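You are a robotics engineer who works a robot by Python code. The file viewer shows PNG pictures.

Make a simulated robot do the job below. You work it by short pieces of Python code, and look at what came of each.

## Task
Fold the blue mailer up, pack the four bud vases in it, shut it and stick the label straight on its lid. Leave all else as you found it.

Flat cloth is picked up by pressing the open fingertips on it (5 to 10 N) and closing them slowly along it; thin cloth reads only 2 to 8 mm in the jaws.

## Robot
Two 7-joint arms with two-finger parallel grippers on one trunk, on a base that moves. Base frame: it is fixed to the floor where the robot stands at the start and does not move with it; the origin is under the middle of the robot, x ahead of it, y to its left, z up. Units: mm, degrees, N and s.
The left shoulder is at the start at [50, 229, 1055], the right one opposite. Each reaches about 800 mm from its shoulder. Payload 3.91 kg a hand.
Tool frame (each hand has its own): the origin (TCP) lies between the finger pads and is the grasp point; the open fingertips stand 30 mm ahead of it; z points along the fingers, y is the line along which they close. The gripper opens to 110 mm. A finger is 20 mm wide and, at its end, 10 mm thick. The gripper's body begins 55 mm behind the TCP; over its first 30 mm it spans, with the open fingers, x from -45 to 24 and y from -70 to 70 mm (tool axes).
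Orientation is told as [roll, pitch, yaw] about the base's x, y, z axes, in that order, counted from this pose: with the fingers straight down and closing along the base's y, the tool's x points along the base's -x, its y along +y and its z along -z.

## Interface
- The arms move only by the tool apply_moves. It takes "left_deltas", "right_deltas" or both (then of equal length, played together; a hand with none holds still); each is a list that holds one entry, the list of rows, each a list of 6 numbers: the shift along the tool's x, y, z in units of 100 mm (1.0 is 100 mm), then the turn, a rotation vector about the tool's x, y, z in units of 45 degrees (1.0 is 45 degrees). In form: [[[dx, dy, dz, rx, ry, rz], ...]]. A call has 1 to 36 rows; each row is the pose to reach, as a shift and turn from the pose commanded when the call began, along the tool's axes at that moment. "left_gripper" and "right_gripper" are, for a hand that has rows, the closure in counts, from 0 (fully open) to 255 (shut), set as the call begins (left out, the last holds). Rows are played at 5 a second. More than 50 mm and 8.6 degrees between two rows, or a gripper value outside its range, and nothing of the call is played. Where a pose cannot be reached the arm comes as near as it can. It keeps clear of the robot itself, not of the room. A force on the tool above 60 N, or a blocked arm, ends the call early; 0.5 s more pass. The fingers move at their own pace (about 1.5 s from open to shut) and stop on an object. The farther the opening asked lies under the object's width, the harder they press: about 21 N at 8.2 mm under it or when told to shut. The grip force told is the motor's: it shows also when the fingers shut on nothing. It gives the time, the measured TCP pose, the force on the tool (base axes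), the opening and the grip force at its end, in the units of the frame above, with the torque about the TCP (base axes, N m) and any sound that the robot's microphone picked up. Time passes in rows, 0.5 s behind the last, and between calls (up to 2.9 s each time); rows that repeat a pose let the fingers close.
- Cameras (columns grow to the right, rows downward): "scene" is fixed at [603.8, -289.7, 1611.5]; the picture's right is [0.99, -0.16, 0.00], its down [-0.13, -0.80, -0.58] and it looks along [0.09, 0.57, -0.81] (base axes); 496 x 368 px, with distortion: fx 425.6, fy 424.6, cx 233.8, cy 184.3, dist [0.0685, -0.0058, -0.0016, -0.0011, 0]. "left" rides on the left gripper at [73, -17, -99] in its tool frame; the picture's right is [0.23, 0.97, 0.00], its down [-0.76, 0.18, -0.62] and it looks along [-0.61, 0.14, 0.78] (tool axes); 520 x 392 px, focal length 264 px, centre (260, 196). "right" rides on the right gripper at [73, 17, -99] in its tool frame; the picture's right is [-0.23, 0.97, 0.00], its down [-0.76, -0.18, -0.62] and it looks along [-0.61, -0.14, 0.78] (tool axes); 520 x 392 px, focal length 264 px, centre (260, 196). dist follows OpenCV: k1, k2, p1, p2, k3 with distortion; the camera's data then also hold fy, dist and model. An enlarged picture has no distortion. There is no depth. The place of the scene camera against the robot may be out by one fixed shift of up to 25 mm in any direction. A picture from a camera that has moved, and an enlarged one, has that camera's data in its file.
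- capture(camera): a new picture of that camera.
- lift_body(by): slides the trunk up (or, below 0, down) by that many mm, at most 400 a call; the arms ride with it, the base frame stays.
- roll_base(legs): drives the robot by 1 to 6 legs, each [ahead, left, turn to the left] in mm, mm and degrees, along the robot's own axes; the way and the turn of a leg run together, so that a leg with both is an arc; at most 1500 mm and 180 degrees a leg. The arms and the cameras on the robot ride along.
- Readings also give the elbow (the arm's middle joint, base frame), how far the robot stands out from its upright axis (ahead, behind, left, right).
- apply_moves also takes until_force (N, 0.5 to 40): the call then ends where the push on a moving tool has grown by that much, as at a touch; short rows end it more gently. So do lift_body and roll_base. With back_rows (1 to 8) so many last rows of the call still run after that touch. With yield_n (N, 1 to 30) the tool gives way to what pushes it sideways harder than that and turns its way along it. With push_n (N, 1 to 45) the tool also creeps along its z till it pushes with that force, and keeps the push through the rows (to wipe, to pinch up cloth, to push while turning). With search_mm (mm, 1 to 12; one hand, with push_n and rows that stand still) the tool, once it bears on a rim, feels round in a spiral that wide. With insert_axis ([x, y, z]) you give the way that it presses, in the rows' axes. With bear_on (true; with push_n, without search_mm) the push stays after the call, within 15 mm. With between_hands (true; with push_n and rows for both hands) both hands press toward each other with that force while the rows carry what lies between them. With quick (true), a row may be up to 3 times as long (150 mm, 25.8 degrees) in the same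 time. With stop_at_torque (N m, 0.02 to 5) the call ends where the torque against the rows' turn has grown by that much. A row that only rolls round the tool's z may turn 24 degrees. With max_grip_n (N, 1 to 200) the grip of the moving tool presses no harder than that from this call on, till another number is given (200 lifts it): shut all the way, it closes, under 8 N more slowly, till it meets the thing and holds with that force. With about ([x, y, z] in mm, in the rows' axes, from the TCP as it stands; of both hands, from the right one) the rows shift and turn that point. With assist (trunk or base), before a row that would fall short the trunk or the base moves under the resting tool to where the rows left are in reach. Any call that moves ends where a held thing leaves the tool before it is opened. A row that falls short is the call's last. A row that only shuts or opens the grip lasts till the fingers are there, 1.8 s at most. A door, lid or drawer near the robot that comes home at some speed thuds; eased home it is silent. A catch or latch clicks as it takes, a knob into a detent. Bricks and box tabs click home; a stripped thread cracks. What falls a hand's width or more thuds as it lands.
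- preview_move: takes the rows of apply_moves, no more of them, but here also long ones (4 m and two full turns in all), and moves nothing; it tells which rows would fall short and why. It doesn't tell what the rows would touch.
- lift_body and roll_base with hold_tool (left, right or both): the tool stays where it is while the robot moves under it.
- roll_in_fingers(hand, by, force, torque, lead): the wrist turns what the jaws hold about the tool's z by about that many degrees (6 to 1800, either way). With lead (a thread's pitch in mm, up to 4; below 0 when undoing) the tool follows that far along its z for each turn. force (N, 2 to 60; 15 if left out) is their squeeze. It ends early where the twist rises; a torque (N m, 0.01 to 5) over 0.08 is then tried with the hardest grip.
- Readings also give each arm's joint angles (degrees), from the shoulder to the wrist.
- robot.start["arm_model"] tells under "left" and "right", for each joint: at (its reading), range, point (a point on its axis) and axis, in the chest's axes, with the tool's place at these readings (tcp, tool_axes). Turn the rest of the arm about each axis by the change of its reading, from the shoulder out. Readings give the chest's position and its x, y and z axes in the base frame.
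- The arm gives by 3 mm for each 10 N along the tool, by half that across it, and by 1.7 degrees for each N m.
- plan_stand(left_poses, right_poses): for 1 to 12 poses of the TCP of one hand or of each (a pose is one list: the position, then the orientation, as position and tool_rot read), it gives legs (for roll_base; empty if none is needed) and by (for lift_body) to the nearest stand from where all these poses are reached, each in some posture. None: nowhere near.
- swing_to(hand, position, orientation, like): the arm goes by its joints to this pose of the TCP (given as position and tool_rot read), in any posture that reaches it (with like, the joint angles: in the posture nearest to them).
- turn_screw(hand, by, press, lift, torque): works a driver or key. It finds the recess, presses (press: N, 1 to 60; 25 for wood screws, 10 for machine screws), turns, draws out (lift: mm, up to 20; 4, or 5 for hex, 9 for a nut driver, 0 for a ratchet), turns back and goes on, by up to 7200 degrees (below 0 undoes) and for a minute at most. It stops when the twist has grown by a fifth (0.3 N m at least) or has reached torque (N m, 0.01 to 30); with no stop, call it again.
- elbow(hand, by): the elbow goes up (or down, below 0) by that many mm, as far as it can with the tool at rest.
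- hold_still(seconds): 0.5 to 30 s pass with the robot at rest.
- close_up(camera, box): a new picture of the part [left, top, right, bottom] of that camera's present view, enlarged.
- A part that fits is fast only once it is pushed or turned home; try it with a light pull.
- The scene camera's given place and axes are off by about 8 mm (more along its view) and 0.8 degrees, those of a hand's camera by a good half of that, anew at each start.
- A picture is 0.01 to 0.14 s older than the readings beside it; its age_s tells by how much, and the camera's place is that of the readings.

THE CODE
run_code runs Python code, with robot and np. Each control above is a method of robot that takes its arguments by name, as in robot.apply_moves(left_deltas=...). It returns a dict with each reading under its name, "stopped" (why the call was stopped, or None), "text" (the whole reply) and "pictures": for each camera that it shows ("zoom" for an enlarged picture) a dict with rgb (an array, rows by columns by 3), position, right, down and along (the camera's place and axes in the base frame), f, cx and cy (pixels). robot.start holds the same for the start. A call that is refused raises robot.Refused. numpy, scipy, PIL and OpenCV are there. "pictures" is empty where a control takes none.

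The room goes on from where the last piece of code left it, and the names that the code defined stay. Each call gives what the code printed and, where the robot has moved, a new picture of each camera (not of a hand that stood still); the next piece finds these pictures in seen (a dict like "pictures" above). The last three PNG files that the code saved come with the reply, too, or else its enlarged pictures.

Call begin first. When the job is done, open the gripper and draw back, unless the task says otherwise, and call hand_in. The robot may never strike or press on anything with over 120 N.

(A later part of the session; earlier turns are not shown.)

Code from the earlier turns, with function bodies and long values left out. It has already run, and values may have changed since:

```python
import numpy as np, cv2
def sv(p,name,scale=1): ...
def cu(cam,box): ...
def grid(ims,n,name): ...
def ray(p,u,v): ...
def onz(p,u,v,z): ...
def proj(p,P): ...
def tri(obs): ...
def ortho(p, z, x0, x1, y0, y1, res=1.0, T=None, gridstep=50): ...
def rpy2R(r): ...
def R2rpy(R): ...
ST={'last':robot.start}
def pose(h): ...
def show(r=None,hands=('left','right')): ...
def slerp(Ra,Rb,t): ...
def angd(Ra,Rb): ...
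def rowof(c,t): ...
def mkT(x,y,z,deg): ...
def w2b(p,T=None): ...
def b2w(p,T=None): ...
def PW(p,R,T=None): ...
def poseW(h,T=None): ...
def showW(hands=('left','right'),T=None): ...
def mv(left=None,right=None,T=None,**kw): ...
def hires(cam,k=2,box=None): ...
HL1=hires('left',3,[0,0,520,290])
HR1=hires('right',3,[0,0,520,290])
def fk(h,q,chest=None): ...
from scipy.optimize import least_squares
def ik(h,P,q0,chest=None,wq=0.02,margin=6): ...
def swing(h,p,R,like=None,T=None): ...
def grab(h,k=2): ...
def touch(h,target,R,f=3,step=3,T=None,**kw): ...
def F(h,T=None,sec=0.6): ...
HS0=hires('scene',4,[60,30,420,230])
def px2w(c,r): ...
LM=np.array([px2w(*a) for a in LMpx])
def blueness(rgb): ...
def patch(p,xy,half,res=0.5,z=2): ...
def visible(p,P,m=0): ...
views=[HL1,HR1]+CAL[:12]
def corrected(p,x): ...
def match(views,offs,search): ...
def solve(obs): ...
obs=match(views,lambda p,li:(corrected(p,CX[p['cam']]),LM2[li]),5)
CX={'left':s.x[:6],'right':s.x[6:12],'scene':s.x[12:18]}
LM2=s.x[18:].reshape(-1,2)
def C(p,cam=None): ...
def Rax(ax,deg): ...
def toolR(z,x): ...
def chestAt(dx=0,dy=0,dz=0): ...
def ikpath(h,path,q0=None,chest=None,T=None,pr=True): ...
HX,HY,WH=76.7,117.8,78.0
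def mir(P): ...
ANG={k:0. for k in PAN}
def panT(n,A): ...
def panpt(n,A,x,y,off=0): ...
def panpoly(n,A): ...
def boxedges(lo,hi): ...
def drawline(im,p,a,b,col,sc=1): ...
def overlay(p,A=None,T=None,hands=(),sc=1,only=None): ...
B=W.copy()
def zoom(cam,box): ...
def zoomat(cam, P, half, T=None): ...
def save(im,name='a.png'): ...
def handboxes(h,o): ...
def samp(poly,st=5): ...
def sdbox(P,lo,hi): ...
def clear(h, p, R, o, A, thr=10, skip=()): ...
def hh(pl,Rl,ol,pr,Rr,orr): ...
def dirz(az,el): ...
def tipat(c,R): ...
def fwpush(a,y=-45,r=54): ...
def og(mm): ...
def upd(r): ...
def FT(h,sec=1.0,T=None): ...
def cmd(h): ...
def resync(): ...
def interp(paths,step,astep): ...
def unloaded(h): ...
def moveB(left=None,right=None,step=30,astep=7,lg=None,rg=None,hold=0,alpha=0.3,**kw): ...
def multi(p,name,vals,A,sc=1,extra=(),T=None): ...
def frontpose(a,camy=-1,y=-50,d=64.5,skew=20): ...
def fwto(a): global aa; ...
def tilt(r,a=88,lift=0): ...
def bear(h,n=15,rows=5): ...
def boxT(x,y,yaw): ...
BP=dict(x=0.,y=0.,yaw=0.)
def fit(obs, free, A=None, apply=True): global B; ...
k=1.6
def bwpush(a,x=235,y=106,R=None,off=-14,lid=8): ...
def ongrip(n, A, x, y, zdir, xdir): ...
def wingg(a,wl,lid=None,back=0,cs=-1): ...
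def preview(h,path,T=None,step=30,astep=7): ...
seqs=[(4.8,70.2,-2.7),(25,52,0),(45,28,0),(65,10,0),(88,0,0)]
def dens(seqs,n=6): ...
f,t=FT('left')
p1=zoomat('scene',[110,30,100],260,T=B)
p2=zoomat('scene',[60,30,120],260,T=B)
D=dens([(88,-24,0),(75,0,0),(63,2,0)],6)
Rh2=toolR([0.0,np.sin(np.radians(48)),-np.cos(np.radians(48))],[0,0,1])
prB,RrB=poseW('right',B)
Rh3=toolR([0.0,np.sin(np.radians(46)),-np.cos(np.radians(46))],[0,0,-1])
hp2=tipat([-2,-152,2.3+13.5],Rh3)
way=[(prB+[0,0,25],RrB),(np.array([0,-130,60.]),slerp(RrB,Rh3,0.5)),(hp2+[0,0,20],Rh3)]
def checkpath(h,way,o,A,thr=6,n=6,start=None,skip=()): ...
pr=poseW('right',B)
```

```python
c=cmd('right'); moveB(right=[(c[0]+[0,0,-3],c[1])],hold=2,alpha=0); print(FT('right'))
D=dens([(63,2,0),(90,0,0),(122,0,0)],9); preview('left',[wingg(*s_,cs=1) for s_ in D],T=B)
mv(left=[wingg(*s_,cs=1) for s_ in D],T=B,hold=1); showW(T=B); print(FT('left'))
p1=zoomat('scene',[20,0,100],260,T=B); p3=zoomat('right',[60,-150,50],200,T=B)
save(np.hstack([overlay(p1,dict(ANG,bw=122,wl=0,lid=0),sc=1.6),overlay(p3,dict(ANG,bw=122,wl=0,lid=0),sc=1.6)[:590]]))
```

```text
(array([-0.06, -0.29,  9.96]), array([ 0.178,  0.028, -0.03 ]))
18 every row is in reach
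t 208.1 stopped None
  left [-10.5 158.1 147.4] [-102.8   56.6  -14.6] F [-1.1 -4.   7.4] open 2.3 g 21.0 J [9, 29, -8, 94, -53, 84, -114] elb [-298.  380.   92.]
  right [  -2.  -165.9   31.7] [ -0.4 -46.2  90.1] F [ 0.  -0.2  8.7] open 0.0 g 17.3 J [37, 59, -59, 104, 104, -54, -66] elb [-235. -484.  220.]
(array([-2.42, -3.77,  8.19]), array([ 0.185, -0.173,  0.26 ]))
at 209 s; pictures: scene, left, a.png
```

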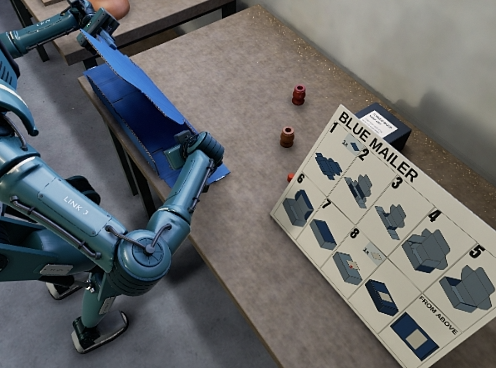

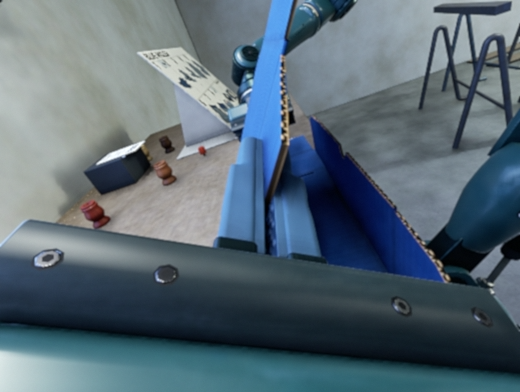

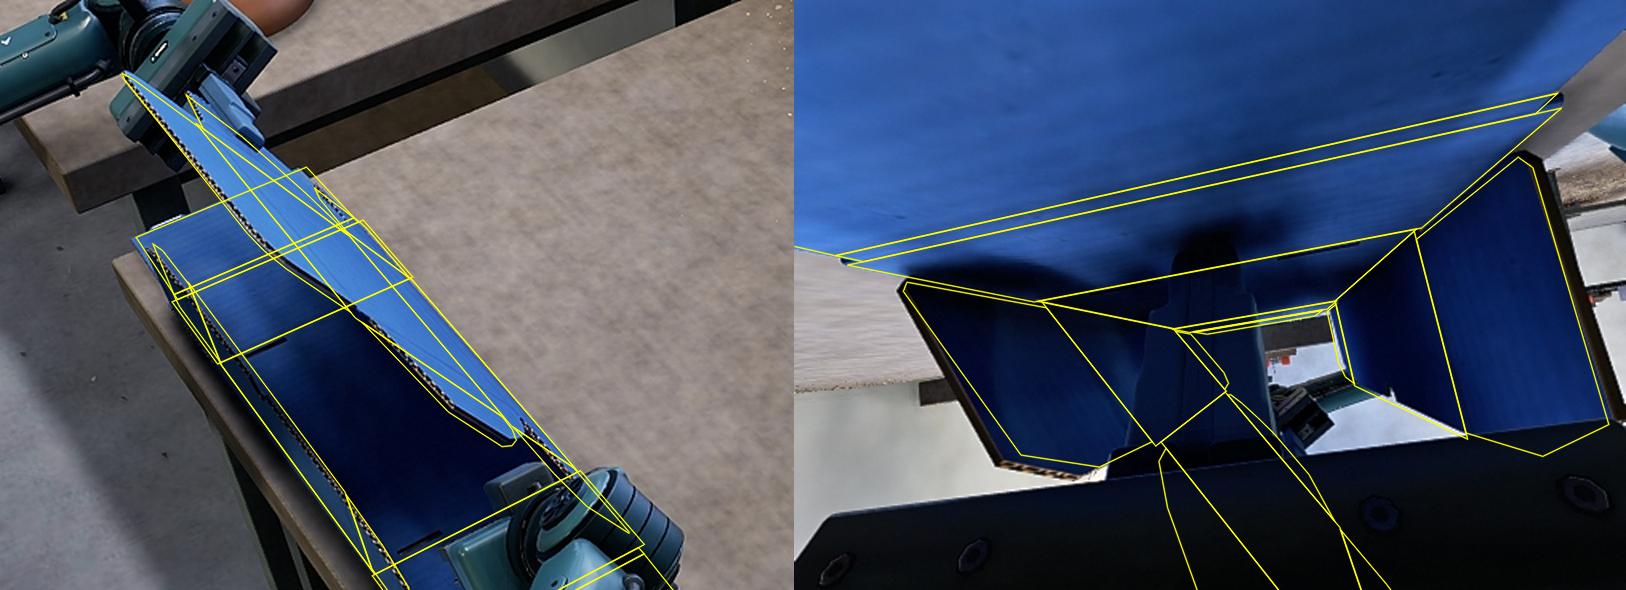

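```python
D=dens([(122,0,0),(88,0,0)],9)
mv(left=[wingg(*s_,cs=1) for s_ in D],T=B,hold=1); print(FT('left'))
pg,Rg=poseW('left',B)
mv(left=[(pg,Rg)],T=B,lg=og(50),hold=5); print(FT('left'))
ANG.update(bw=88,wl=0,lid=0)
p1=zoomat('scene',[20,0,120],260,T=B); p3=zoomat('right',[0,-150,50],300,T=B)
save(np.hstack([overlay(p1,ANG,sc=1.6),overlay(p3,ANG,sc=1.6)[:590]]))
```

```text
(array([ 0.56, -0.92,  6.07]), array([0.036, 0.006, 0.03 ]))
(array([ 0.17,  0.14, -0.12]), array([-0.008, -0.018,  0.   ]))
at 215 s; pictures: scene, left, a.png
```

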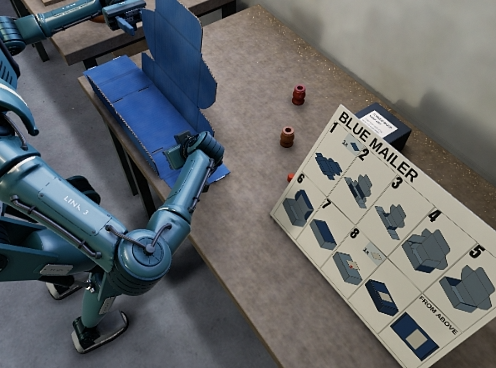

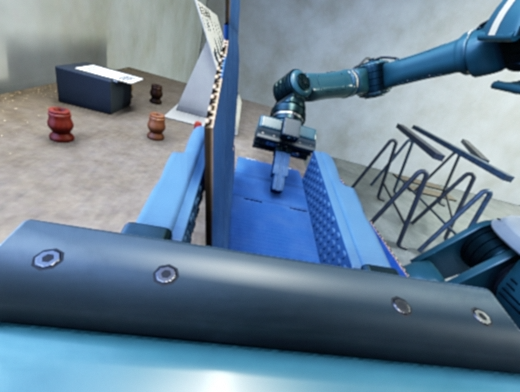

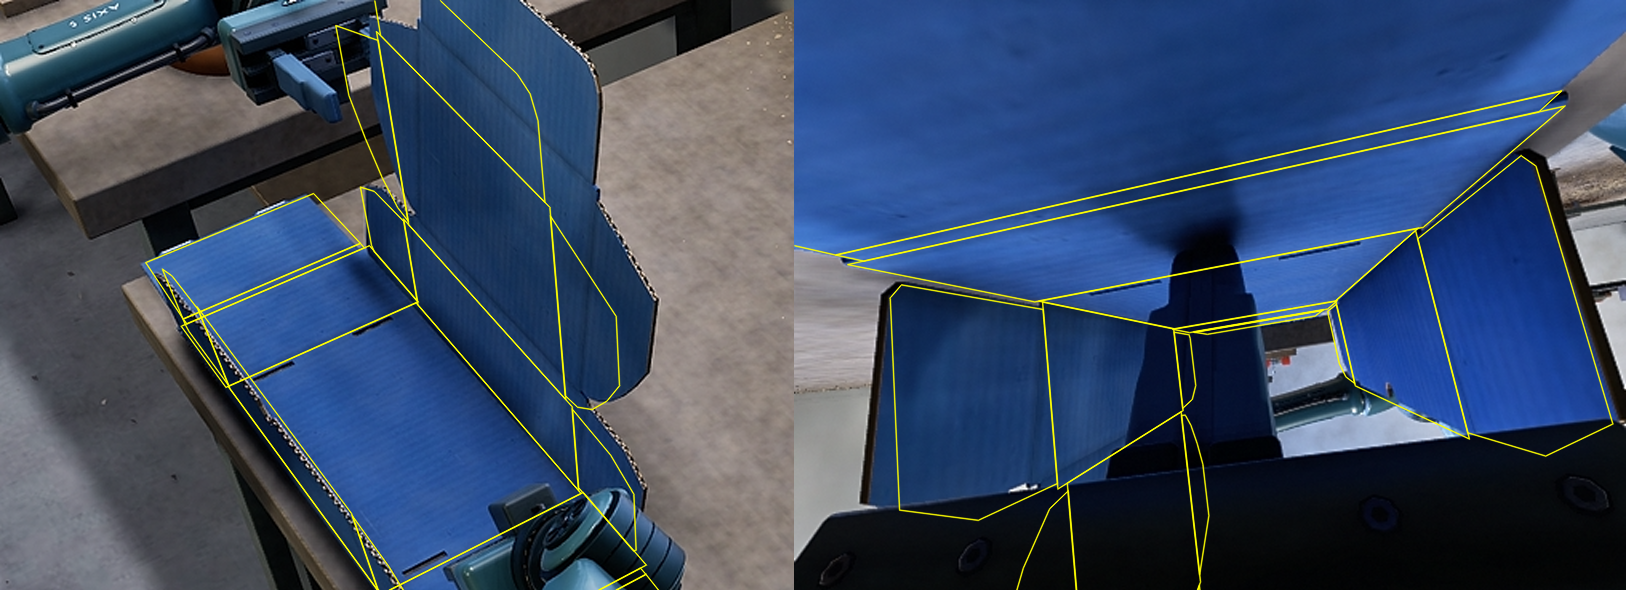

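```python
o=[(p1,(657/k,299/k),'wr',(273,-176)),(p1,(598/k,188/k),'lid',(304.2,-107)),(p1,(372/k,16/k),'wl',(273,176)),(p3,((864-794)/k,503/k),'ebr',(137,-187.5)),(p3,((884-794)/k,294/k),'ebr',(84,-187.5)),(p3,((1543-794)/k,162/k),'efr',(-84,-187.5)),(p3,((1566-794)/k,93/k),'sr',(-78.5,-196.7)),
(p1,(272/k,370/k),'floor',(-40.5,111.5)),(p1,(371/k,326/k),'floor',(40.5,111.5)),(p1,(424/k,562/k),'floor',(-40.5,-111.5)),(p1,(141/k,263/k),'il',(-71.5,279.3)),(p1,(311/k,196/k),'il',(71.5,279.3)),(p1,(157/k,272/k),'efl',(-137,187.5))]
fit(o,['x','y','yaw','bw','lid','fw','wl'])
mv(left=[(pg,Rg)],T=boxT(-1.3,-3.1,-0.4),lg=255,hold=5); showW(('left',),B)
print(wingg(88,0,0,cs=1)[0])
```

```text
{'x': -3.0, 'y': -3.0, 'yaw': -0.0, 'bw': 77.1, 'lid': 3.4, 'fw': 86.6, 'wl': -0.1} res mm [0.9 1.4 0.4 1.4 2.  0.9 2.9 2.4 2.2 1.5 1.  2.3 0.6]
t 215.8 stopped None
  left [ 84.8 158.8 167.5] [ 165.6   81.3 -104.5] F [0.5 1.4 1.4] open 2.5 g 21.5 J [27, 28, -17, 77, -50, 82, -82] elb [-214.  375.  121.]
[ 82.5037863  160.         167.39869453]
at 216 s; pictures: scene, left
```

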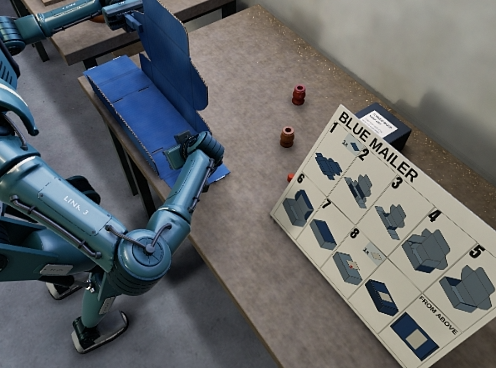

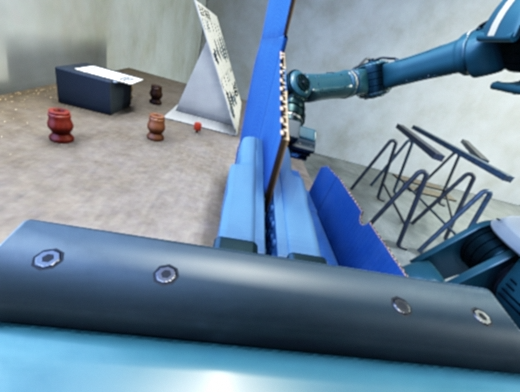

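```python
print(clear('right',*poseW('right',B),0,dict(ANG,bw=131,lid=0),thr=15))
D=dens([(88,0,0),(131,0,0)],14); preview('left',[wingg(*s_,cs=1) for s_ in D],T=B)
mv(left=[wingg(*s_,cs=1) for s_ in D],T=B,hold=1); showW(T=B); print(FT('left'))
p1=zoomat('scene',[20,0,100],260,T=B); p3=zoomat('right',[0,-150,50],300,T=B)
A=dict(ANG,bw=131,wl=0,lid=0)
save(np.hstack([overlay(p1,A,sc=1.6),overlay(p3,A,sc=1.6)[:590]]))
D=dens([(131,0,0),(88,0,0)],10)
mv(left=[wingg(*s_,cs=1) for s_ in D],T=B,hold=1); print(FT('left'))
pg,Rg=poseW('left',B)
mv(left=[(pg,Rg)],T=B,lg=og(70),hold=5); print(FT('left'))
ANG.update(bw=87,wl=0,lid=0)
p1=zoomat('scene',[20,0,120],260,T=B); p3=zoomat('right',[0,-150,50],300,T=B)
save(np.hstack([overlay(p1,ANG,sc=1.6),overlay(p3,ANG,sc=1.6)[:590]]),'b.png')
```

```text
{'block:wr': 2.1, 'tip+:sr': 1.4, 'tip-:sr': 1.4, 'fin+:sr': 14.4, 'fin-:sr': 14.5, 'tip+:table': 3.7, 'tip-:table': 3.7}
14 every row is in reach
t 219.0 stopped None
  left [-33.5 158.5 129.1] [-99.4  47.9 -12.2] F [-0.9 -2.1  4.7] open 2.5 g 20.9 J [4, 29, -6, 96, -55, 86, -125] elb [-312.  380.   88.]
  right [  -1.2 -165.9   31.7] [ -0.3 -46.2  89.7] F [-0.3  0.6  9.9] open 0.0 g 17.0 J [37, 59, -59, 104, 104, -54, -66] elb [-237. -482.  220.]
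(array([-1.24, -2.64,  5.04]), array([ 0.064, -0.195,  0.13 ]))
(array([-0.1 , -3.6 ,  3.57]), array([-0.108,  0.028, -0.01 ]))
(array([-0.04,  0.07,  0.16]), array([-0.005,  0.036,  0.01 ]))
at 226 s; pictures: scene, left, a.png, b.png
```

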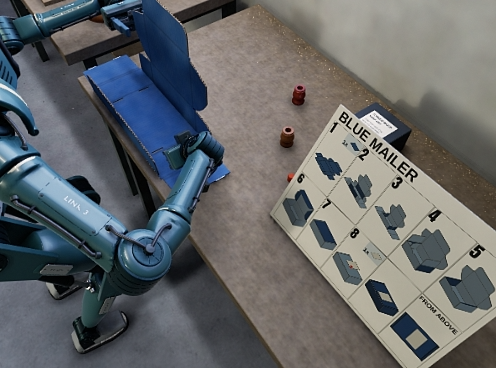

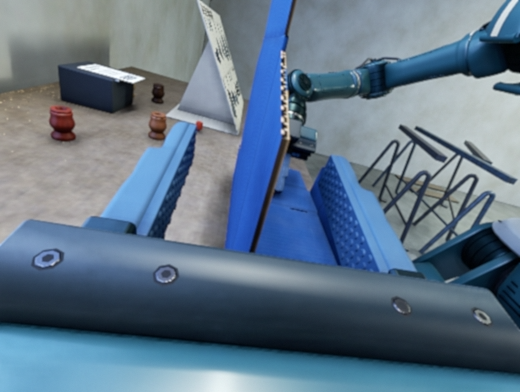

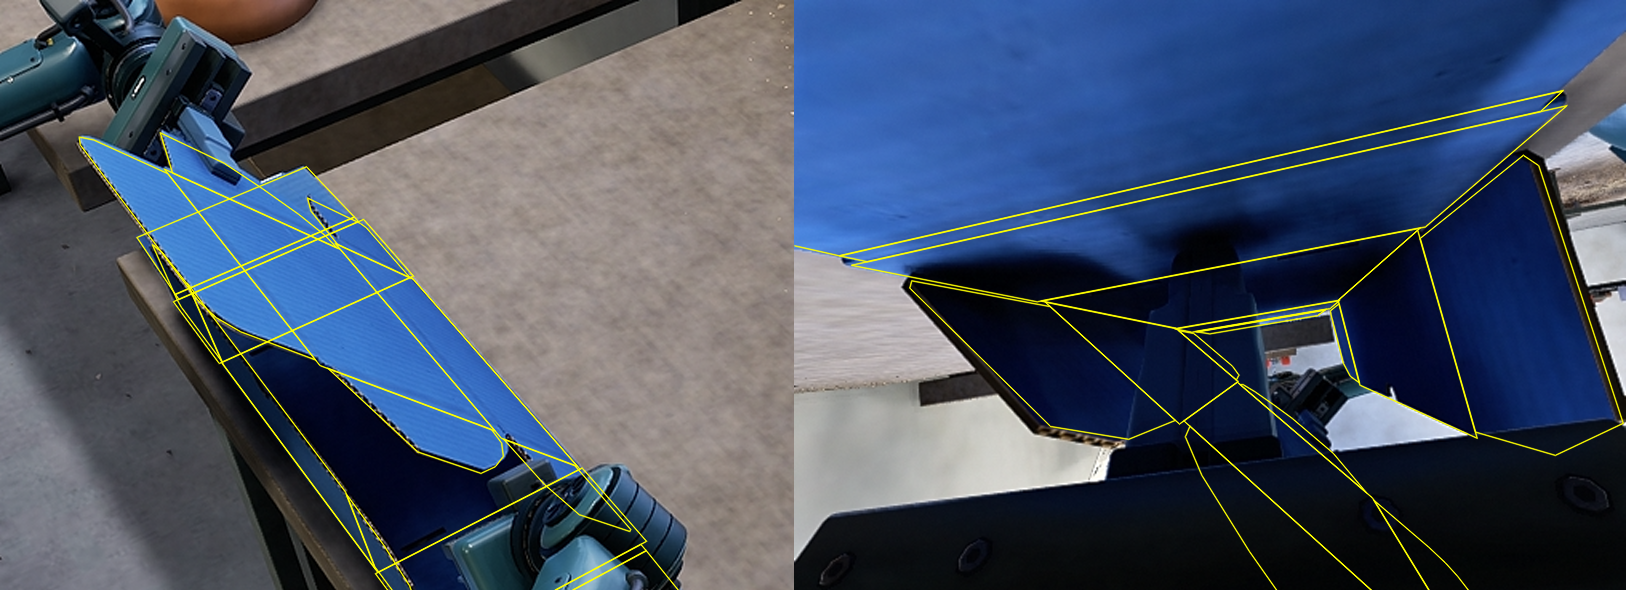

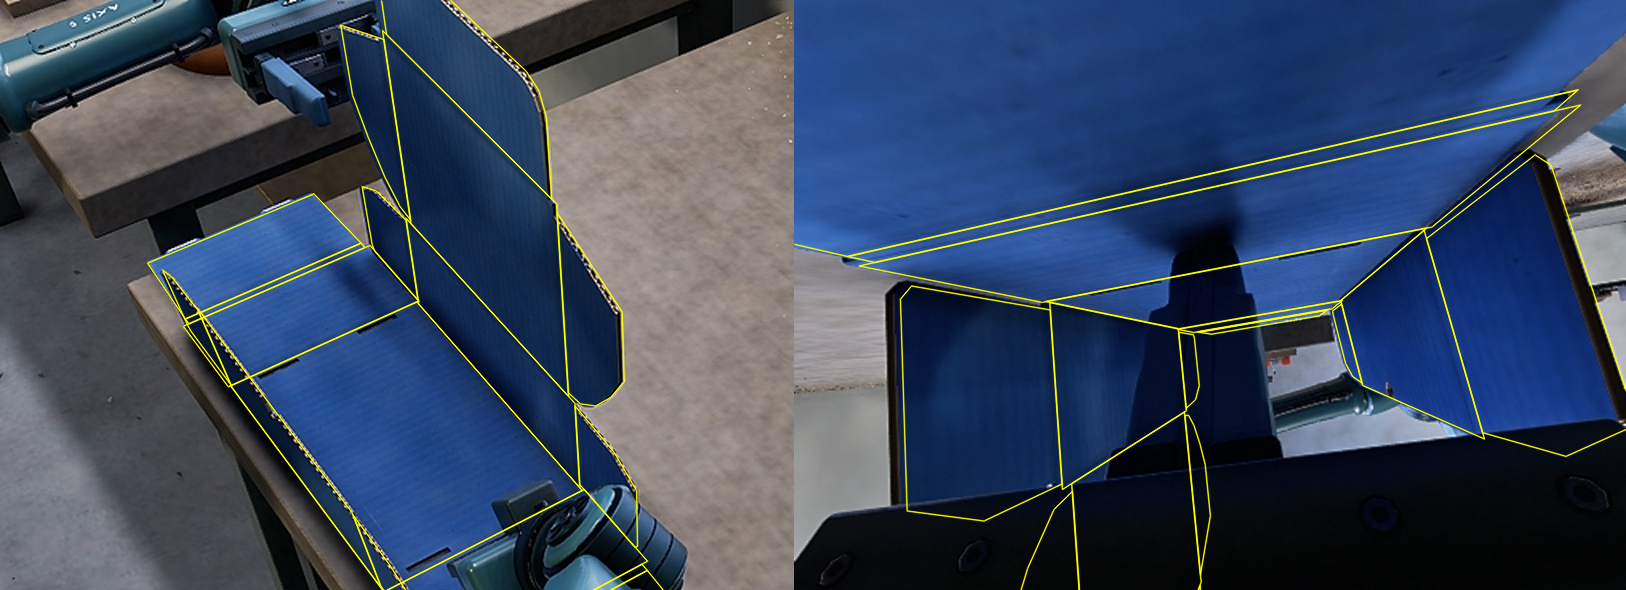

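```python
pg,Rg=poseW('left',B)
mv(left=[(pg-70*Rg[:,2],Rg)],T=B,step=15); mv(left=[(pg-70*Rg[:,2]+[-40,0,0],Rg)],T=B,lg=255,step=15,hold=3)
BP.update(x=-2.0,y=-3.2,yaw=-0.1); B=boxT(**BP); ANG.update(bw=87,fw=87,lid=0,wl=0)
TIPV=np.array([[x,y*s,z] for x in(-10,10) for s in(-1,1) for y,z in((6,30),(10,23))],float)
def roll_path(n,As,Rs,xy,V=TIPV,gap=0.):
    # tool positions that keep the touching vertex on the outer face of panel n without sliding; xy: first contact in the flat layout
    out=[]; Tp=panT(n,As[0]); nrm=Tp[:3,2]; v=V[np.argmax((V@Rs[0].T)@nrm)]
    c=np.array([xy[0],xy[1],0.05-gap]); p=w2b(c,Tp)-Rs[0]@v; out.append((p,Rs[0])); cs=[c[:2].copy()]
    for A,R in zip(As[1:],Rs[1:]):
        Tp=panT(n,A); nrm=Tp[:3,2]; p=w2b(c,Tp)-R@v
        v2=V[np.argmax((V@R.T)@nrm)]; c2=b2w(p+R@v2,Tp); c2[2]=0.05-gap; c,v=c2,v2
        p=w2b(c,Tp)-R@v; out.append((p,R)); cs.append(c[:2].copy())
    return out,np.array(cs)
def earplan(n,az,el,xdir,r=58,z=28,amax=128,A=None,az2=None):
    A=A or ANG; s=1 if n[2]=='l' else -1; fx=-1 if n[1]=='f' else 1
    angs=np.arange(A[n],amax+.01,4.); angs=np.r_[angs[angs<amax-1],amax]
    Rs=[toolR(dirz(az+((az2 if az2 is not None else az)-az)*a/amax,el),xdir) for a in angs]
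    path,cs=roll_path(n,[dict(A,**{n:a}) for a in angs],Rs,(fx*(HX+z),s*(114.8+r)))
    return angs,path,cs
hold_p,hold_R=np.array([0,-45,32.]),rpy2R([0,-10,90])
for n,az,xd in (('ebl',-100,[-1,0,0]),('ebl',-100,[1,0,0]),('efl',-80,[1,0,0])):
    angs,path,cs=earplan(n,az,40,xd); print(n,xd,'contact',cs[::6].round(0).tolist())
    for i in list(range(0,len(angs),8)): print('  ',angs[i],path[i][0].round(0),clear('left',*path[i],0,dict(ANG,**{n:angs[i]}),thr=12),hh(*path[i],0,hold_p,hold_R,0))
    ikpath('left',path[::16],T=B,q0=[50,40,-50,80,-60,60,-120 if xd[0]<0 else 20])
showW(T=B)
```

```text
ebl [-1, 0, 0] contact [[105.0, 173.0], [105.0, 173.0], [105.0, 173.0], [105.0, 173.0], [104.0, 153.0], [104.0, 153.0]]
   0.0 [ 93. 198.  43.] {'tip+:ebl': 0.5, 'tip-:ebl': 0.2, 'fin+:ebl': 3.9, 'fin-:ebl': 0.9} (197.0, 'tip-', 'block')
   32.0 [ 62. 190.  45.] {'tip+:ebl': 2.4, 'tip-:ebl': 0.8, 'fin+:ebl': 11.2, 'fin-:ebl': 5.5} (183.7, 'tip-', 'block')
   64.0 [ 41. 167.  46.] {'tip+:ebl': 3.6, 'tip-:ebl': 0.2, 'fin-:ebl': 8.8, 'body:wl': 8.6} (160.1, 'tip-', 'block')
   96.0 [ 34. 140.  46.] {'tip+:ebl': 4.2, 'tip-:ebl': -0.6, 'fin-:ebl': 8.9, 'body:wl': 11.2, 'block:wl': 7.3} (134.9, 'tip-', 'block')
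   128.0 [ 42. 120.  46.] {'body:lid': 11.5, 'tip+:ebl': 2.9, 'tip-:ebl': -0.2, 'fin-:ebl': 5.7, 'body:wl': 2.7, 'block:wl': -6.4, 'wrist:wl': -4.2} (118.2, 'tip-', 'block')
   [ 93 198  43] [  37   32  -28   72  -90   92 -166] err 8.3 elb [-183.  386.  153.] wr [113. 334. 170.]
   [ 41 167  46] [  28   34  -27   87  -89   88 -160] err 0.0 elb [-220.  398.  135.] wr [ 64. 307. 168.]
   [ 42 120  46] [  29   30  -30   89  -93   86 -155] err 0.0 elb [-209.  375.  126.] wr [ 65. 260. 168.]
ebl [1, 0, 0] contact [[105.0, 173.0], [105.0, 173.0], [105.0, 173.0], [105.0, 173.0], [104.0, 153.0], [104.0, 153.0]]
   0.0 [ 93. 198.  43.] {'tip+:ebl': 0.2, 'tip-:ebl': 0.5, 'fin+:ebl': 0.9, 'fin-:ebl': 3.9} (197.0, 'tip+', 'block')
   32.0 [ 62. 190.  45.] {'tip+:ebl': 0.8, 'tip-:ebl': 2.4, 'fin+:ebl': 5.5, 'fin-:ebl': 11.2} (183.7, 'tip+', 'block')
   64.0 [ 41. 167.  46.] {'tip+:ebl': 0.2, 'tip-:ebl': 3.6, 'fin+:ebl': 8.8, 'body:wl': 8.6} (160.1, 'tip+', 'block')
   96.0 [ 34. 140.  46.] {'tip+:ebl': -0.6, 'tip-:ebl': 4.2, 'fin+:ebl': 8.9, 'body:wl': 11.2} (134.9, 'tip+', 'block')
   128.0 [ 42. 120.  46.] {'body:lid': 11.5, 'tip+:ebl': -0.2, 'tip-:ebl': 2.9, 'fin+:ebl': 5.7, 'body:wl': 2.7, 'wrist:wl': -4.2} (118.2, 'tip+', 'block')
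   [ 93 198  43] [ 50  42 -59  70 -67  77   8] err 0.0 elb [-166.  427.  213.] wr [117. 338. 165.]
   [ 41 167  46] [ 45  48 -59  87 -68  69  16] err 0.0 elb [-196.  451.  211.] wr [ 64. 307. 168.]
   [ 42 120  46] [ 47  43 -61  89 -72  66  22] err 0.0 elb [-180.  431.  202.] wr [ 65. 260. 168.]
efl [1, 0, 0] contact [[-105.0, 173.0], [-105.0, 173.0], [-105.0, 173.0], [-105.0, 173.0], [-104.0, 153.0], [-104.0, 153.0]]
   0.0 [-93. 198.  43.] {'tip+:efl': -0.1, 'tip-:efl': 0.4, 'fin+:efl': 0.8, 'fin-:efl': 3.9} (197.0, 'tip+', 'block')
   32.0 [-62. 190.  45.] {'tip+:efl': -0.7, 'tip-:efl': 3.1, 'fin+:efl': 5.8, 'fin-:efl': 11.2} (183.7, 'tip+', 'block')
   64.0 [-41. 167.  46.] {'tip+:efl': -1.5, 'tip-:efl': 4.1, 'fin+:efl': 9.0} (160.1, 'tip+', 'block')
   96.0 [-34. 140.  46.] {'tip+:efl': -1.6, 'tip-:efl': 4.6, 'fin+:efl': 8.9} (134.9, 'tip+', 'block')
   128.0 [-42. 120.  46.] {'tip+:efl': -1.2, 'tip-:efl': 3.3, 'fin+:efl': 5.7} (118.2, 'tip+', 'block')
   [-93 198  43] [ 27  78 -64 123 -71  32  16] err 0.0 elb [-315.  530.  291.] wr [-120.  339.  165.]
   [-41 167  46] [ 35  67 -64 116 -78  38  27] err 0.0 elb [-273.  509.  251.] wr [-67. 307. 168.]
   [-42 120  46] [ 37  61 -67 118 -91  38  40] err 0.0 elb [-251.  491.  228.] wr [-68. 260. 168.]
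t 228.3 stopped None
  left [ 40.4 227.5 156.9] [ 163.2   81.  -106.3] F [-0.2 -0.7  0.1] open 0.0 g 16.4 J [17, 37, -10, 81, -44, 86, -84] elb [-261.  414.  124.]
  right [  -1.6 -165.4   31.7] [ -0.3 -46.2  89.7] F [-0.  -0.8 10.2] open 0.0 g 16.7 J [37, 59, -59, 104, 104, -54, -66] elb [-237. -482.  220.]
at 228 s; pictures: scene, left
```

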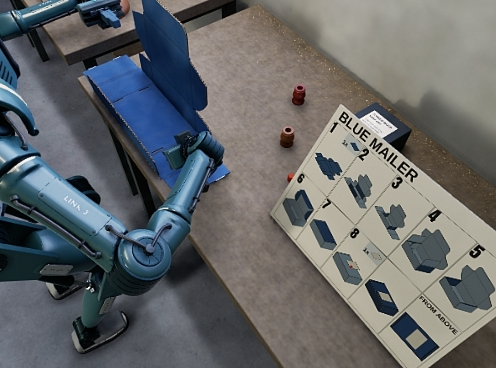

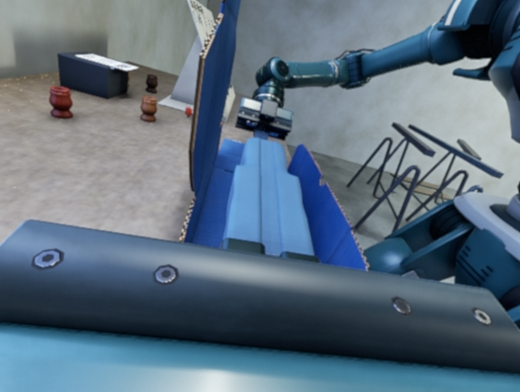

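```python
prB,RrB=poseW('right',B)
hold_R=rpy2R([0,-14,90]); hold_p=np.array([-2,-48,2.3+2.4])-30*hold_R[:,2]
way=[(prB+[0,0,25],RrB),(np.array([-2,-115,62.]),slerp(RrB,hold_R,0.5)),(hold_p+[0,0,12],hold_R)]
print(checkpath('right',way,0,ANG))
mv(right=way,T=B,step=15,astep=6,hold=1)
r=mv(right=[(hold_p+[0,0,-6],hold_R)],T=B,step=2,until_force=4); bear('right',12); showW(('right',),T=B)
angs,path,cs=earplan('ebl',-98,40,[1,0,0],r=62,az2=-62,amax=128); print(cs[::6].round(0).tolist())
print([(a,clear('left',*path[i],0,dict(ANG,ebl=a),thr=8,skip=('ebl',))) for i,a in enumerate(angs)][::4])
p0,R0_=path[0]
way=[(np.array([60,260,110.]),slerp(poseW('left',B)[1],R0_,0.5)),(p0+[25,45,35],R0_),(p0+[22,0,0],R0_)]
print(checkpath('left',way,0,ANG,thr=12)); preview('left',way,T=B)
```

```text
{'tip+:sr': 5.5, 'tip-:sr': 5.6}
  !! stopped in row 8 (right hand): the force on the tool changed by as much as was asked; the commanded pose now lies on the row's line, as far along as the tool got
t 234.4 stopped None
  right [ -4.4 -56.4  35.4] [ -0.2 -13.7  90. ] F [-1.4 -4.3 10.3] open 0.0 g 16.9 J [56, 33, -75, 107, 66, -81, -20] elb [-122. -376.  209.]
[[105.0, 177.0], [105.0, 177.0], [105.0, 177.0], [105.0, 177.0], [105.0, 177.0], [109.0, 157.0]]
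[(np.float64(0.0), {}), (np.float64(16.0), {}), (np.float64(32.0), {}), (np.float64(48.0), {}), (np.float64(64.0), {}), (np.float64(80.0), {}), (np.float64(96.0), {}), (np.float64(112.0), {}), (np.float64(128.0), {})]
{}
18 every row is in reach
at 234 s; pictures: scene, right
```

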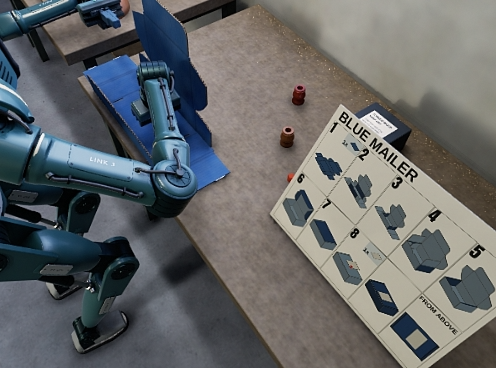

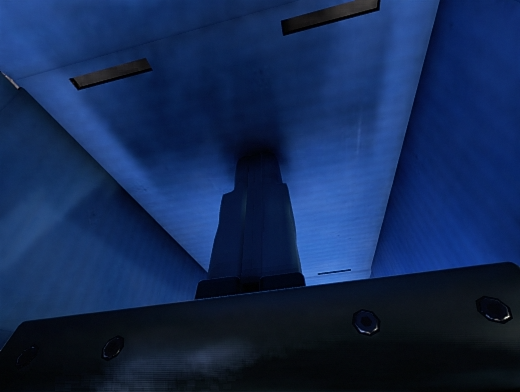

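```python
mv(left=way,T=B,step=15,astep=6,hold=1); showW(('left',),T=B)
mv(left=path[:17],T=B,step=6,hold=1); showW(('left',),T=B); print(FT('left'))
def look(A,P=(0,100,60),half=200,cams=('scene','left'),name='a.png',sc=1.6,hs=None,only=None):
    ps=[zoomat(c,P,half if hs is None else hs[i],T=B) for i,c in enumerate(cams)]
    save(np.hstack([overlay(p,A,sc=sc,only=only)[:int(368*sc)] for p in ps]),name); return ps
ps=look(dict(ANG,ebl=64),(40,130,40),150)
```

```text
t 239.4 stopped None
  left [113.4 201.3  43.4] [ 50.   -4.  175.4] F [-0.4  0.5  1.1] open 0.0 g 16.6 J [48, 38, -48, 64, -74, 82, 7] elb [-156.  410.  195.]
t 243.8 stopped None
  left [ 28.7 171.1  48.6] [  49.7    4.9 -173.9] F [ 1.5  0.3 -0.8] open 0.0 g 16.5 J [29, 54, -46, 102, -82, 55, 25] elb [-252.  472.  195.]
(array([ 0.96,  0.58, -0.24]), array([ 0.014, -0.017,  0.01 ]))
at 245 s; pictures: scene, left, a.png
```

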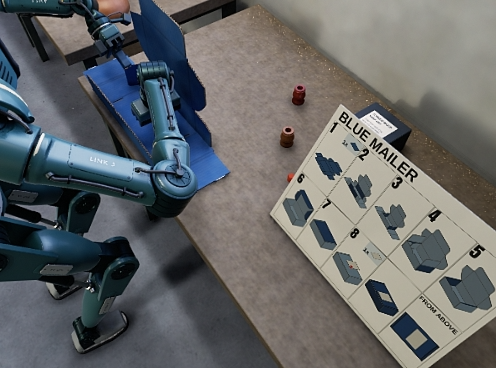

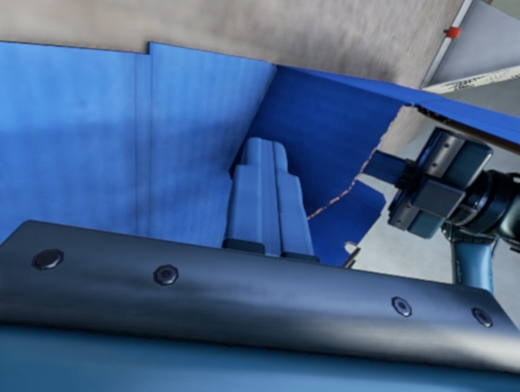

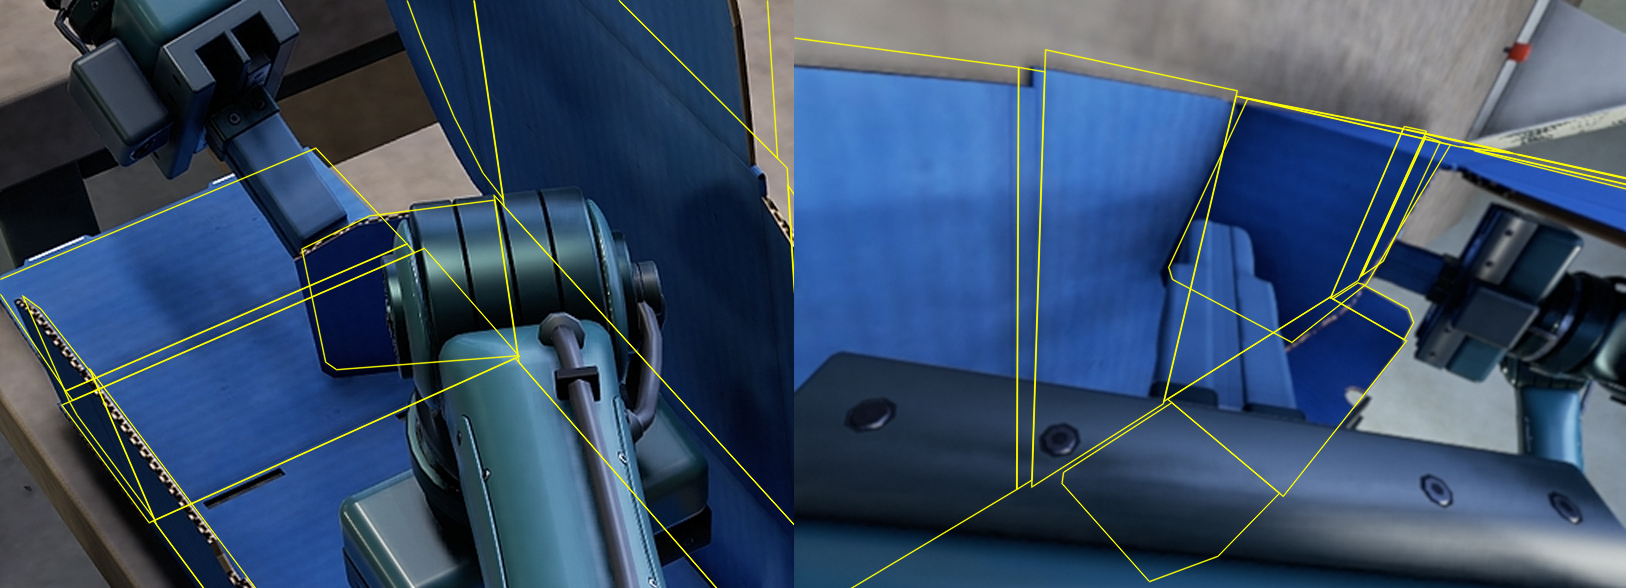

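```python
mv(left=path[17:],T=B,step=6,hold=1); showW(('left',),T=B); print(FT('left'))
ps=look(dict(ANG,ebl=128),(40,110,40),150)
mv(left=path[::-2][:8],T=B,step=8); pl,Rl=poseW('left',B)
mv(left=[(pl+[-10,45,25],Rl)],T=B,step=12,hold=1)
ps=look(dict(ANG,ebl=90),(40,110,40),150,name='b.png')
```

```text
t 248.3 stopped None
  left [ 23.7 111.7  47.9] [  48.6   14.3 -164.3] F [0.5 1.8 0.7] open 0.0 g 16.7 J [26, 50, -50, 114, -114, 43, 53] elb [-250.  457.  170.]
(array([-0.18,  1.65,  0.73]), array([ 0.006, -0.036, -0.01 ]))
at 254 s; pictures: scene, left, a.png, b.png
```

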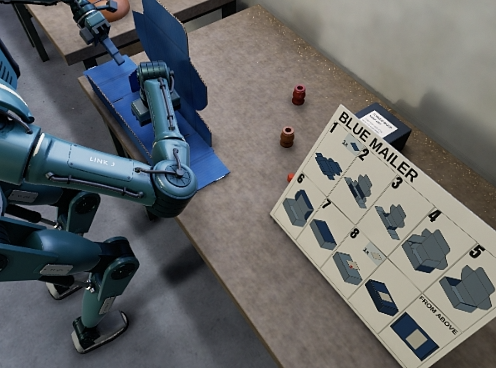

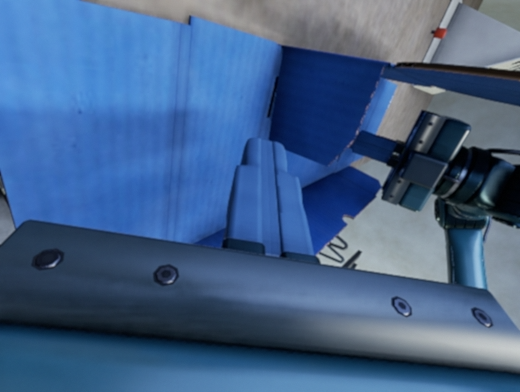

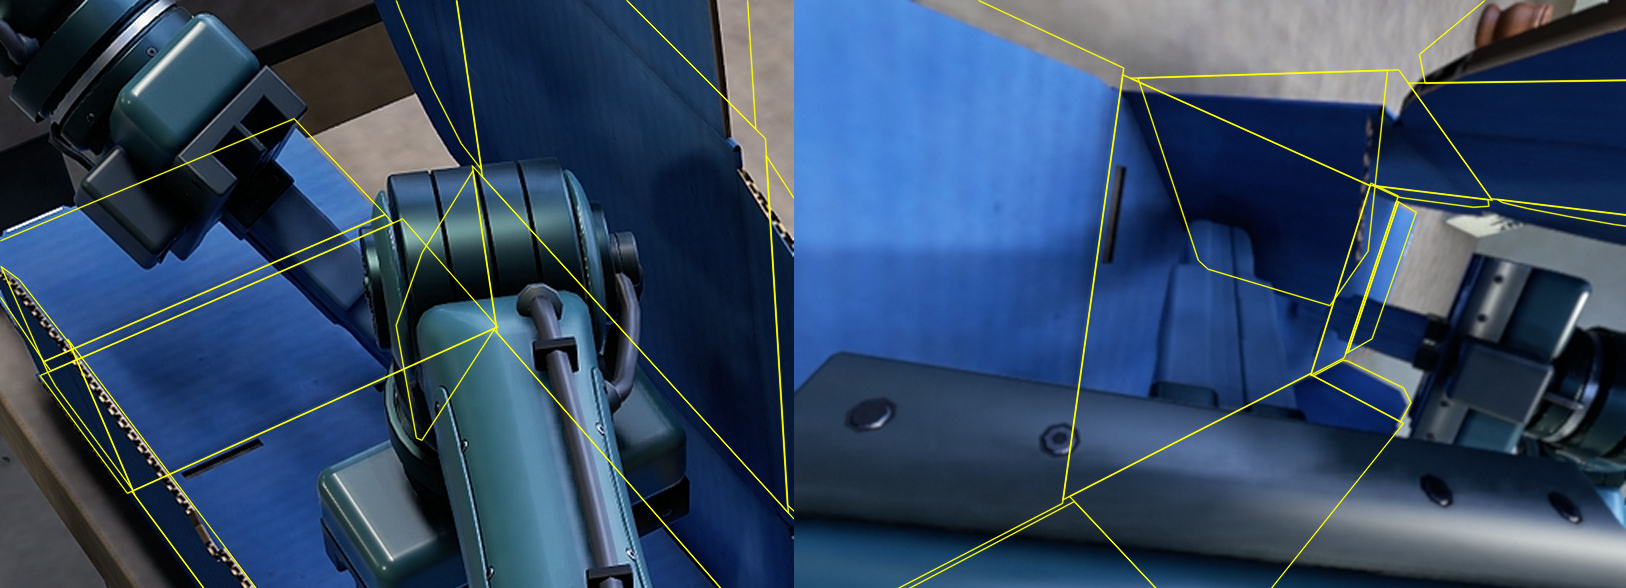

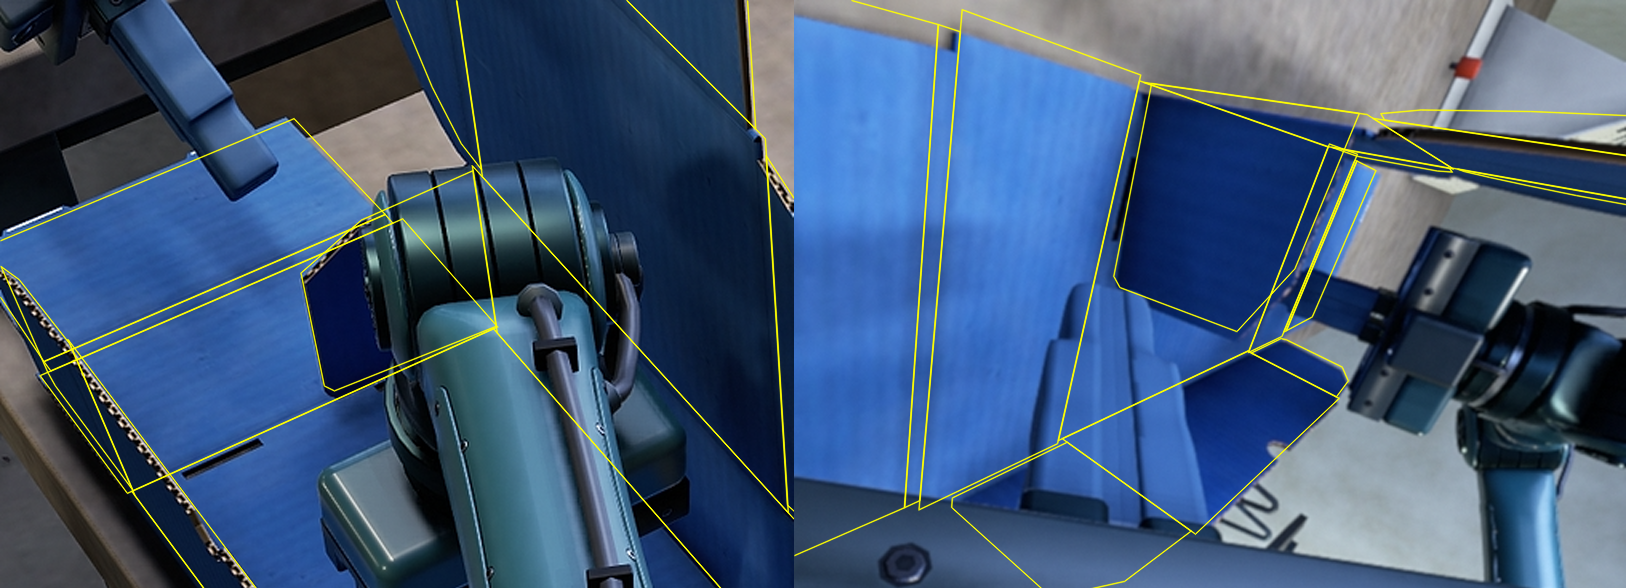

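```python
ANG['ebl']=91
out=[]
for H in (HL1,HR1):
    pc=C(H); pp,R=H['tool']; row=[]
    for s in (-1,1):
        pts=np.array([[10,55*s,30],[-10,55*s,30],[10,55*s,0],[-10,55*s,0]])
        uv=proj(pc,pts@R.T+pp); c=uv[:2].mean(0).astype(int); x0,y0=c[0]-70,c[1]-60
        im=cv2.resize(np.clip((H['rgb'][y0:y0+160,x0:x0+140]/255.)**0.55*255,0,255).astype(np.uint8),None,fx=3,fy=3,interpolation=cv2.INTER_CUBIC)
        for u in uv: cv2.drawMarker(im,tuple(((u-[x0,y0]+.5)*3).astype(int)),(255,0,0),cv2.MARKER_CROSS,9,1)
        print(H['cam'],s,(x0,y0),((uv-[x0,y0]+.5)*3).round(0).tolist()); out.append(im)
save(np.hstack(out))
```

```text
left -1 (np.int64(392), np.int64(337)) [[210.0, 23.0], [216.0, 346.0], [-2.0, 283.0], [26.0, 645.0]]
left 1 (np.int64(995), np.int64(461)) [[283.0, 52.0], [142.0, 311.0], [466.0, 357.0], [283.0, 634.0]]
right -1 (np.int64(423), np.int64(507)) [[139.0, 53.0], [285.0, 312.0], [-56.0, 400.0], [136.0, 674.0]]
right 1 (np.int64(1052), np.int64(386)) [[219.0, 22.0], [206.0, 346.0], [461.0, 330.0], [418.0, 689.0]]
at 254 s; pictures: a.png
```

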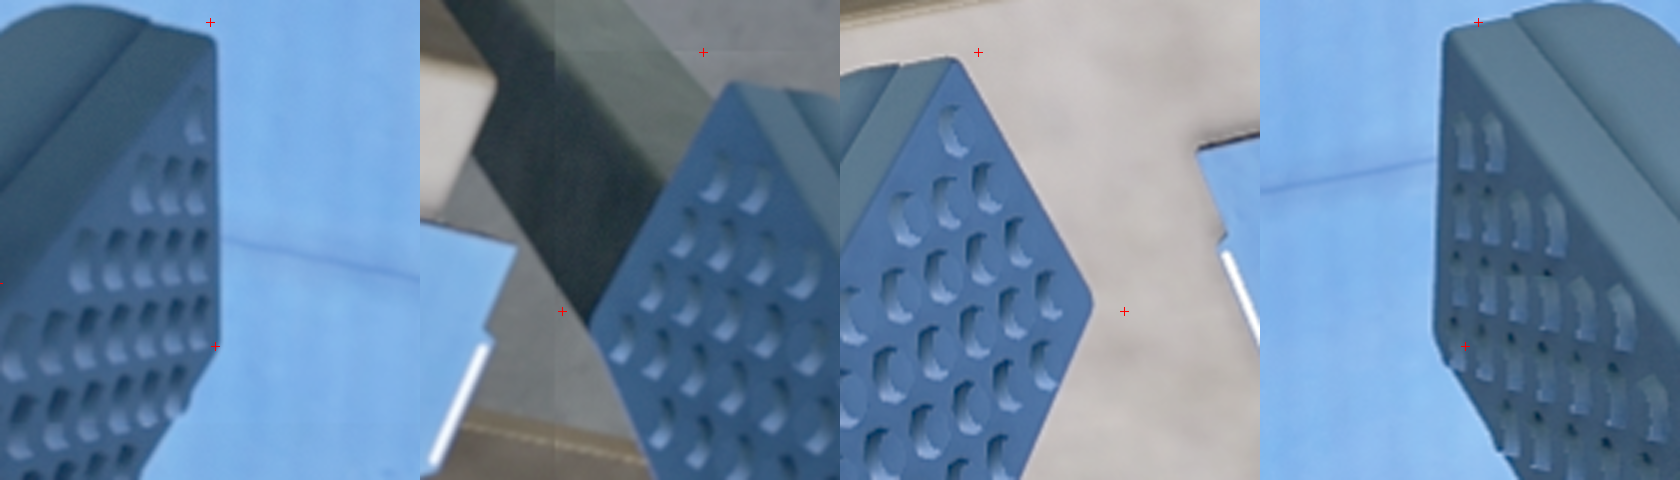

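```python
Wold=mkT(520,575,780,25.0)
tipobs=[(HL1,-1,(392,337),(218,191.5)),(HL1,1,(995,461),(241.5,206)),(HR1,-1,(423,507),(185.5,181)),(HR1,1,(1052,386),(178,184))]
def solve2(obs):
    x0=np.r_[CX['left'],CX['right'],CX['scene'],LM2.ravel()]
    sobs=proj(HS0,w2b(np.c_[LM,np.full(len(LM),2)],Wold))
    def f(x):
        X={'left':x[:6],'right':x[6:12],'scene':x[12:18]}; L=w2b(np.c_[x[18:].reshape(-1,2),np.full(len(LM),2.3)],Wold)
        vs=[corrected(p,X[p['cam']]) for p in views]; res=[]
        for vi,li,uv,mx in obs:
            d=np.linalg.norm(L[li]-vs[vi]['position']); res+=list((proj(vs[vi],L[li])-uv)/vs[vi]['f']*d/1.0)
        s=corrected(HS0,X['scene']); res+=list(((proj(s,L)-sobs)/s['f']*1100/0.5).ravel())
        res+=list(x[:12]/np.array([4,4,4,.5,.5,.5]*2))+list(x[12:18]/np.array([15,15,15,.8,.8,.8]))
        for H,sg,o0,uv in tipobs:
            pp,R=H['tool']; pc=corrected(H,X[H['cam']]); res+=list((proj(pc,R@np.array([0,55*sg,29.8])+pp)-(np.array(o0)+np.array(uv)/3-.5))/pc['f']*150/0.2)
        return np.array(res)
    return least_squares(f,x0,loss='soft_l1')
s=solve2(obs); print(s.x[:18].round(2).reshape(3,6), np.sqrt(np.mean(s.fun[:2*len(obs)]**2)), s.fun[-8:].round(1)); print((s.x[18:].reshape(-1,2)-LM2).mean(0))
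CXold=dict(CX)
CX={'left':s.x[:6],'right':s.x[6:12],'scene':s.x[12:18]}
ps=look(ANG,(0,130,40),170,cams=('scene','left','right'),sc=1.1)
```

```text
[[ -2.4    1.74   6.05  -0.03   0.3    0.07]
 [  2.07  -6.68   7.95   0.4   -0.18  -0.33]
 [ -5.2  -14.75  -1.2   -0.03  -0.26   0.9 ]] 0.6789492442676116 [ 0.3  0.7 -2.7 -3.9  0.4 -0.2  0.2  0.3]
[ 0.0737463  -0.03890799]
at 254 s; pictures: a.png
```

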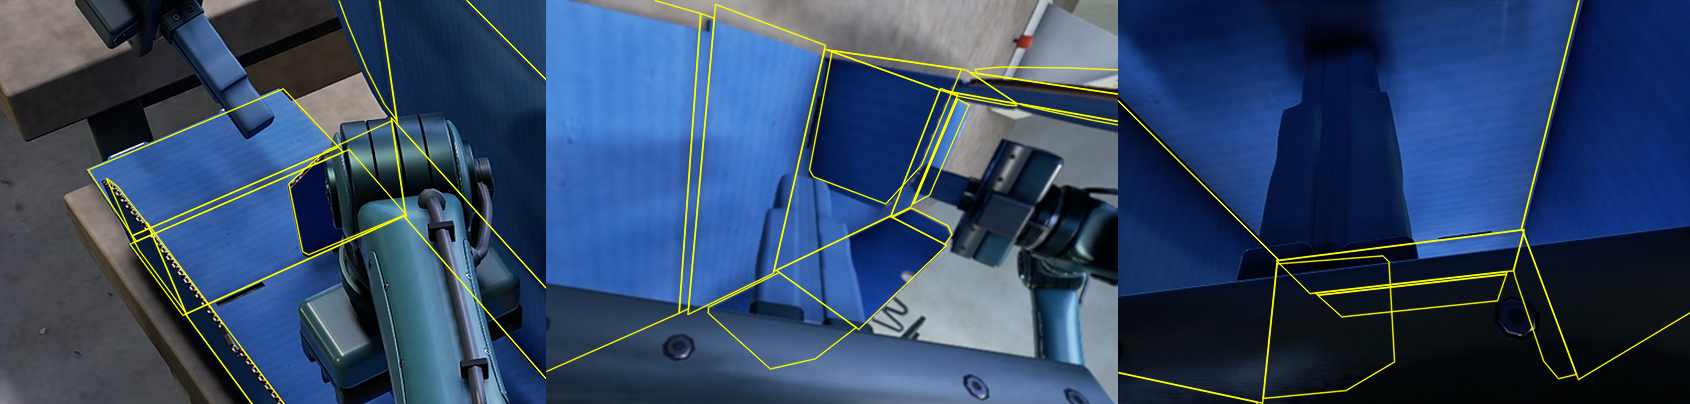

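```python
angs,path,cs=earplan('efl',-82,40,[1,0,0],r=62,az2=-100,amax=128); print(cs[::6].round(0).tolist())
print([(int(a),clear('left',*path[i],0,dict(ANG,efl=a),thr=8,skip=('efl',))) for i,a in enumerate(angs)][::4])
p0,R0_=path[0]
way=[(np.array([-20,245,70.]),R0_),(p0+[-22,42,20],R0_),(p0+[-20,0,0],R0_)]
print(checkpath('left',way,0,ANG,thr=12)); preview('left',way+path[::3],T=B)
mv(left=way,T=B,step=15,astep=6,hold=1); showW(('left',),T=B)
mv(left=path,T=B,step=8,hold=1); showW(('left',),T=B); print(FT('left'))
ps=look(dict(ANG,efl=128),(-40,110,40),150)
mv(left=path[::-2][:8],T=B,step=8); pl,Rl=poseW('left',B)
mv(left=[(pl+[10,45,25],Rl)],T=B,step=12,hold=1)
ps=look(dict(ANG,efl=90),(-40,110,40),150,name='b.png')
```

```text
[[-105.0, 177.0], [-105.0, 177.0], [-105.0, 177.0], [-105.0, 177.0], [-107.0, 157.0], [-107.0, 157.0]]
[(0, {}), (16, {}), (32, {}), (48, {}), (64, {}), (80, {}), (96, {}), (112, {}), (128, {})]
{}
19 every row is in reach
t 257.2 stopped None
  left [-112.5  202.2   43.8] [  50.     3.8 -175.1] F [ 0.8  0.5 -0.3] open 0.0 g 17.0 J [5, 79, -42, 125, -72, 35, 15] elb [-339.  535.  288.]
t 264.5 stopped None
  left [-32.1 114.9  48.4] [ 49.9  -4.7 174.4] F [0.6 1.4 1. ] open 0.0 g 16.4 J [31, 49, -50, 106, -81, 65, 30] elb [-234.  452.  179.]
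(array([0.98, 0.77, 1.39]), array([-0.022, -0.023,  0.06 ]))
at 269 s; pictures: scene, left, a.png, b.png
```

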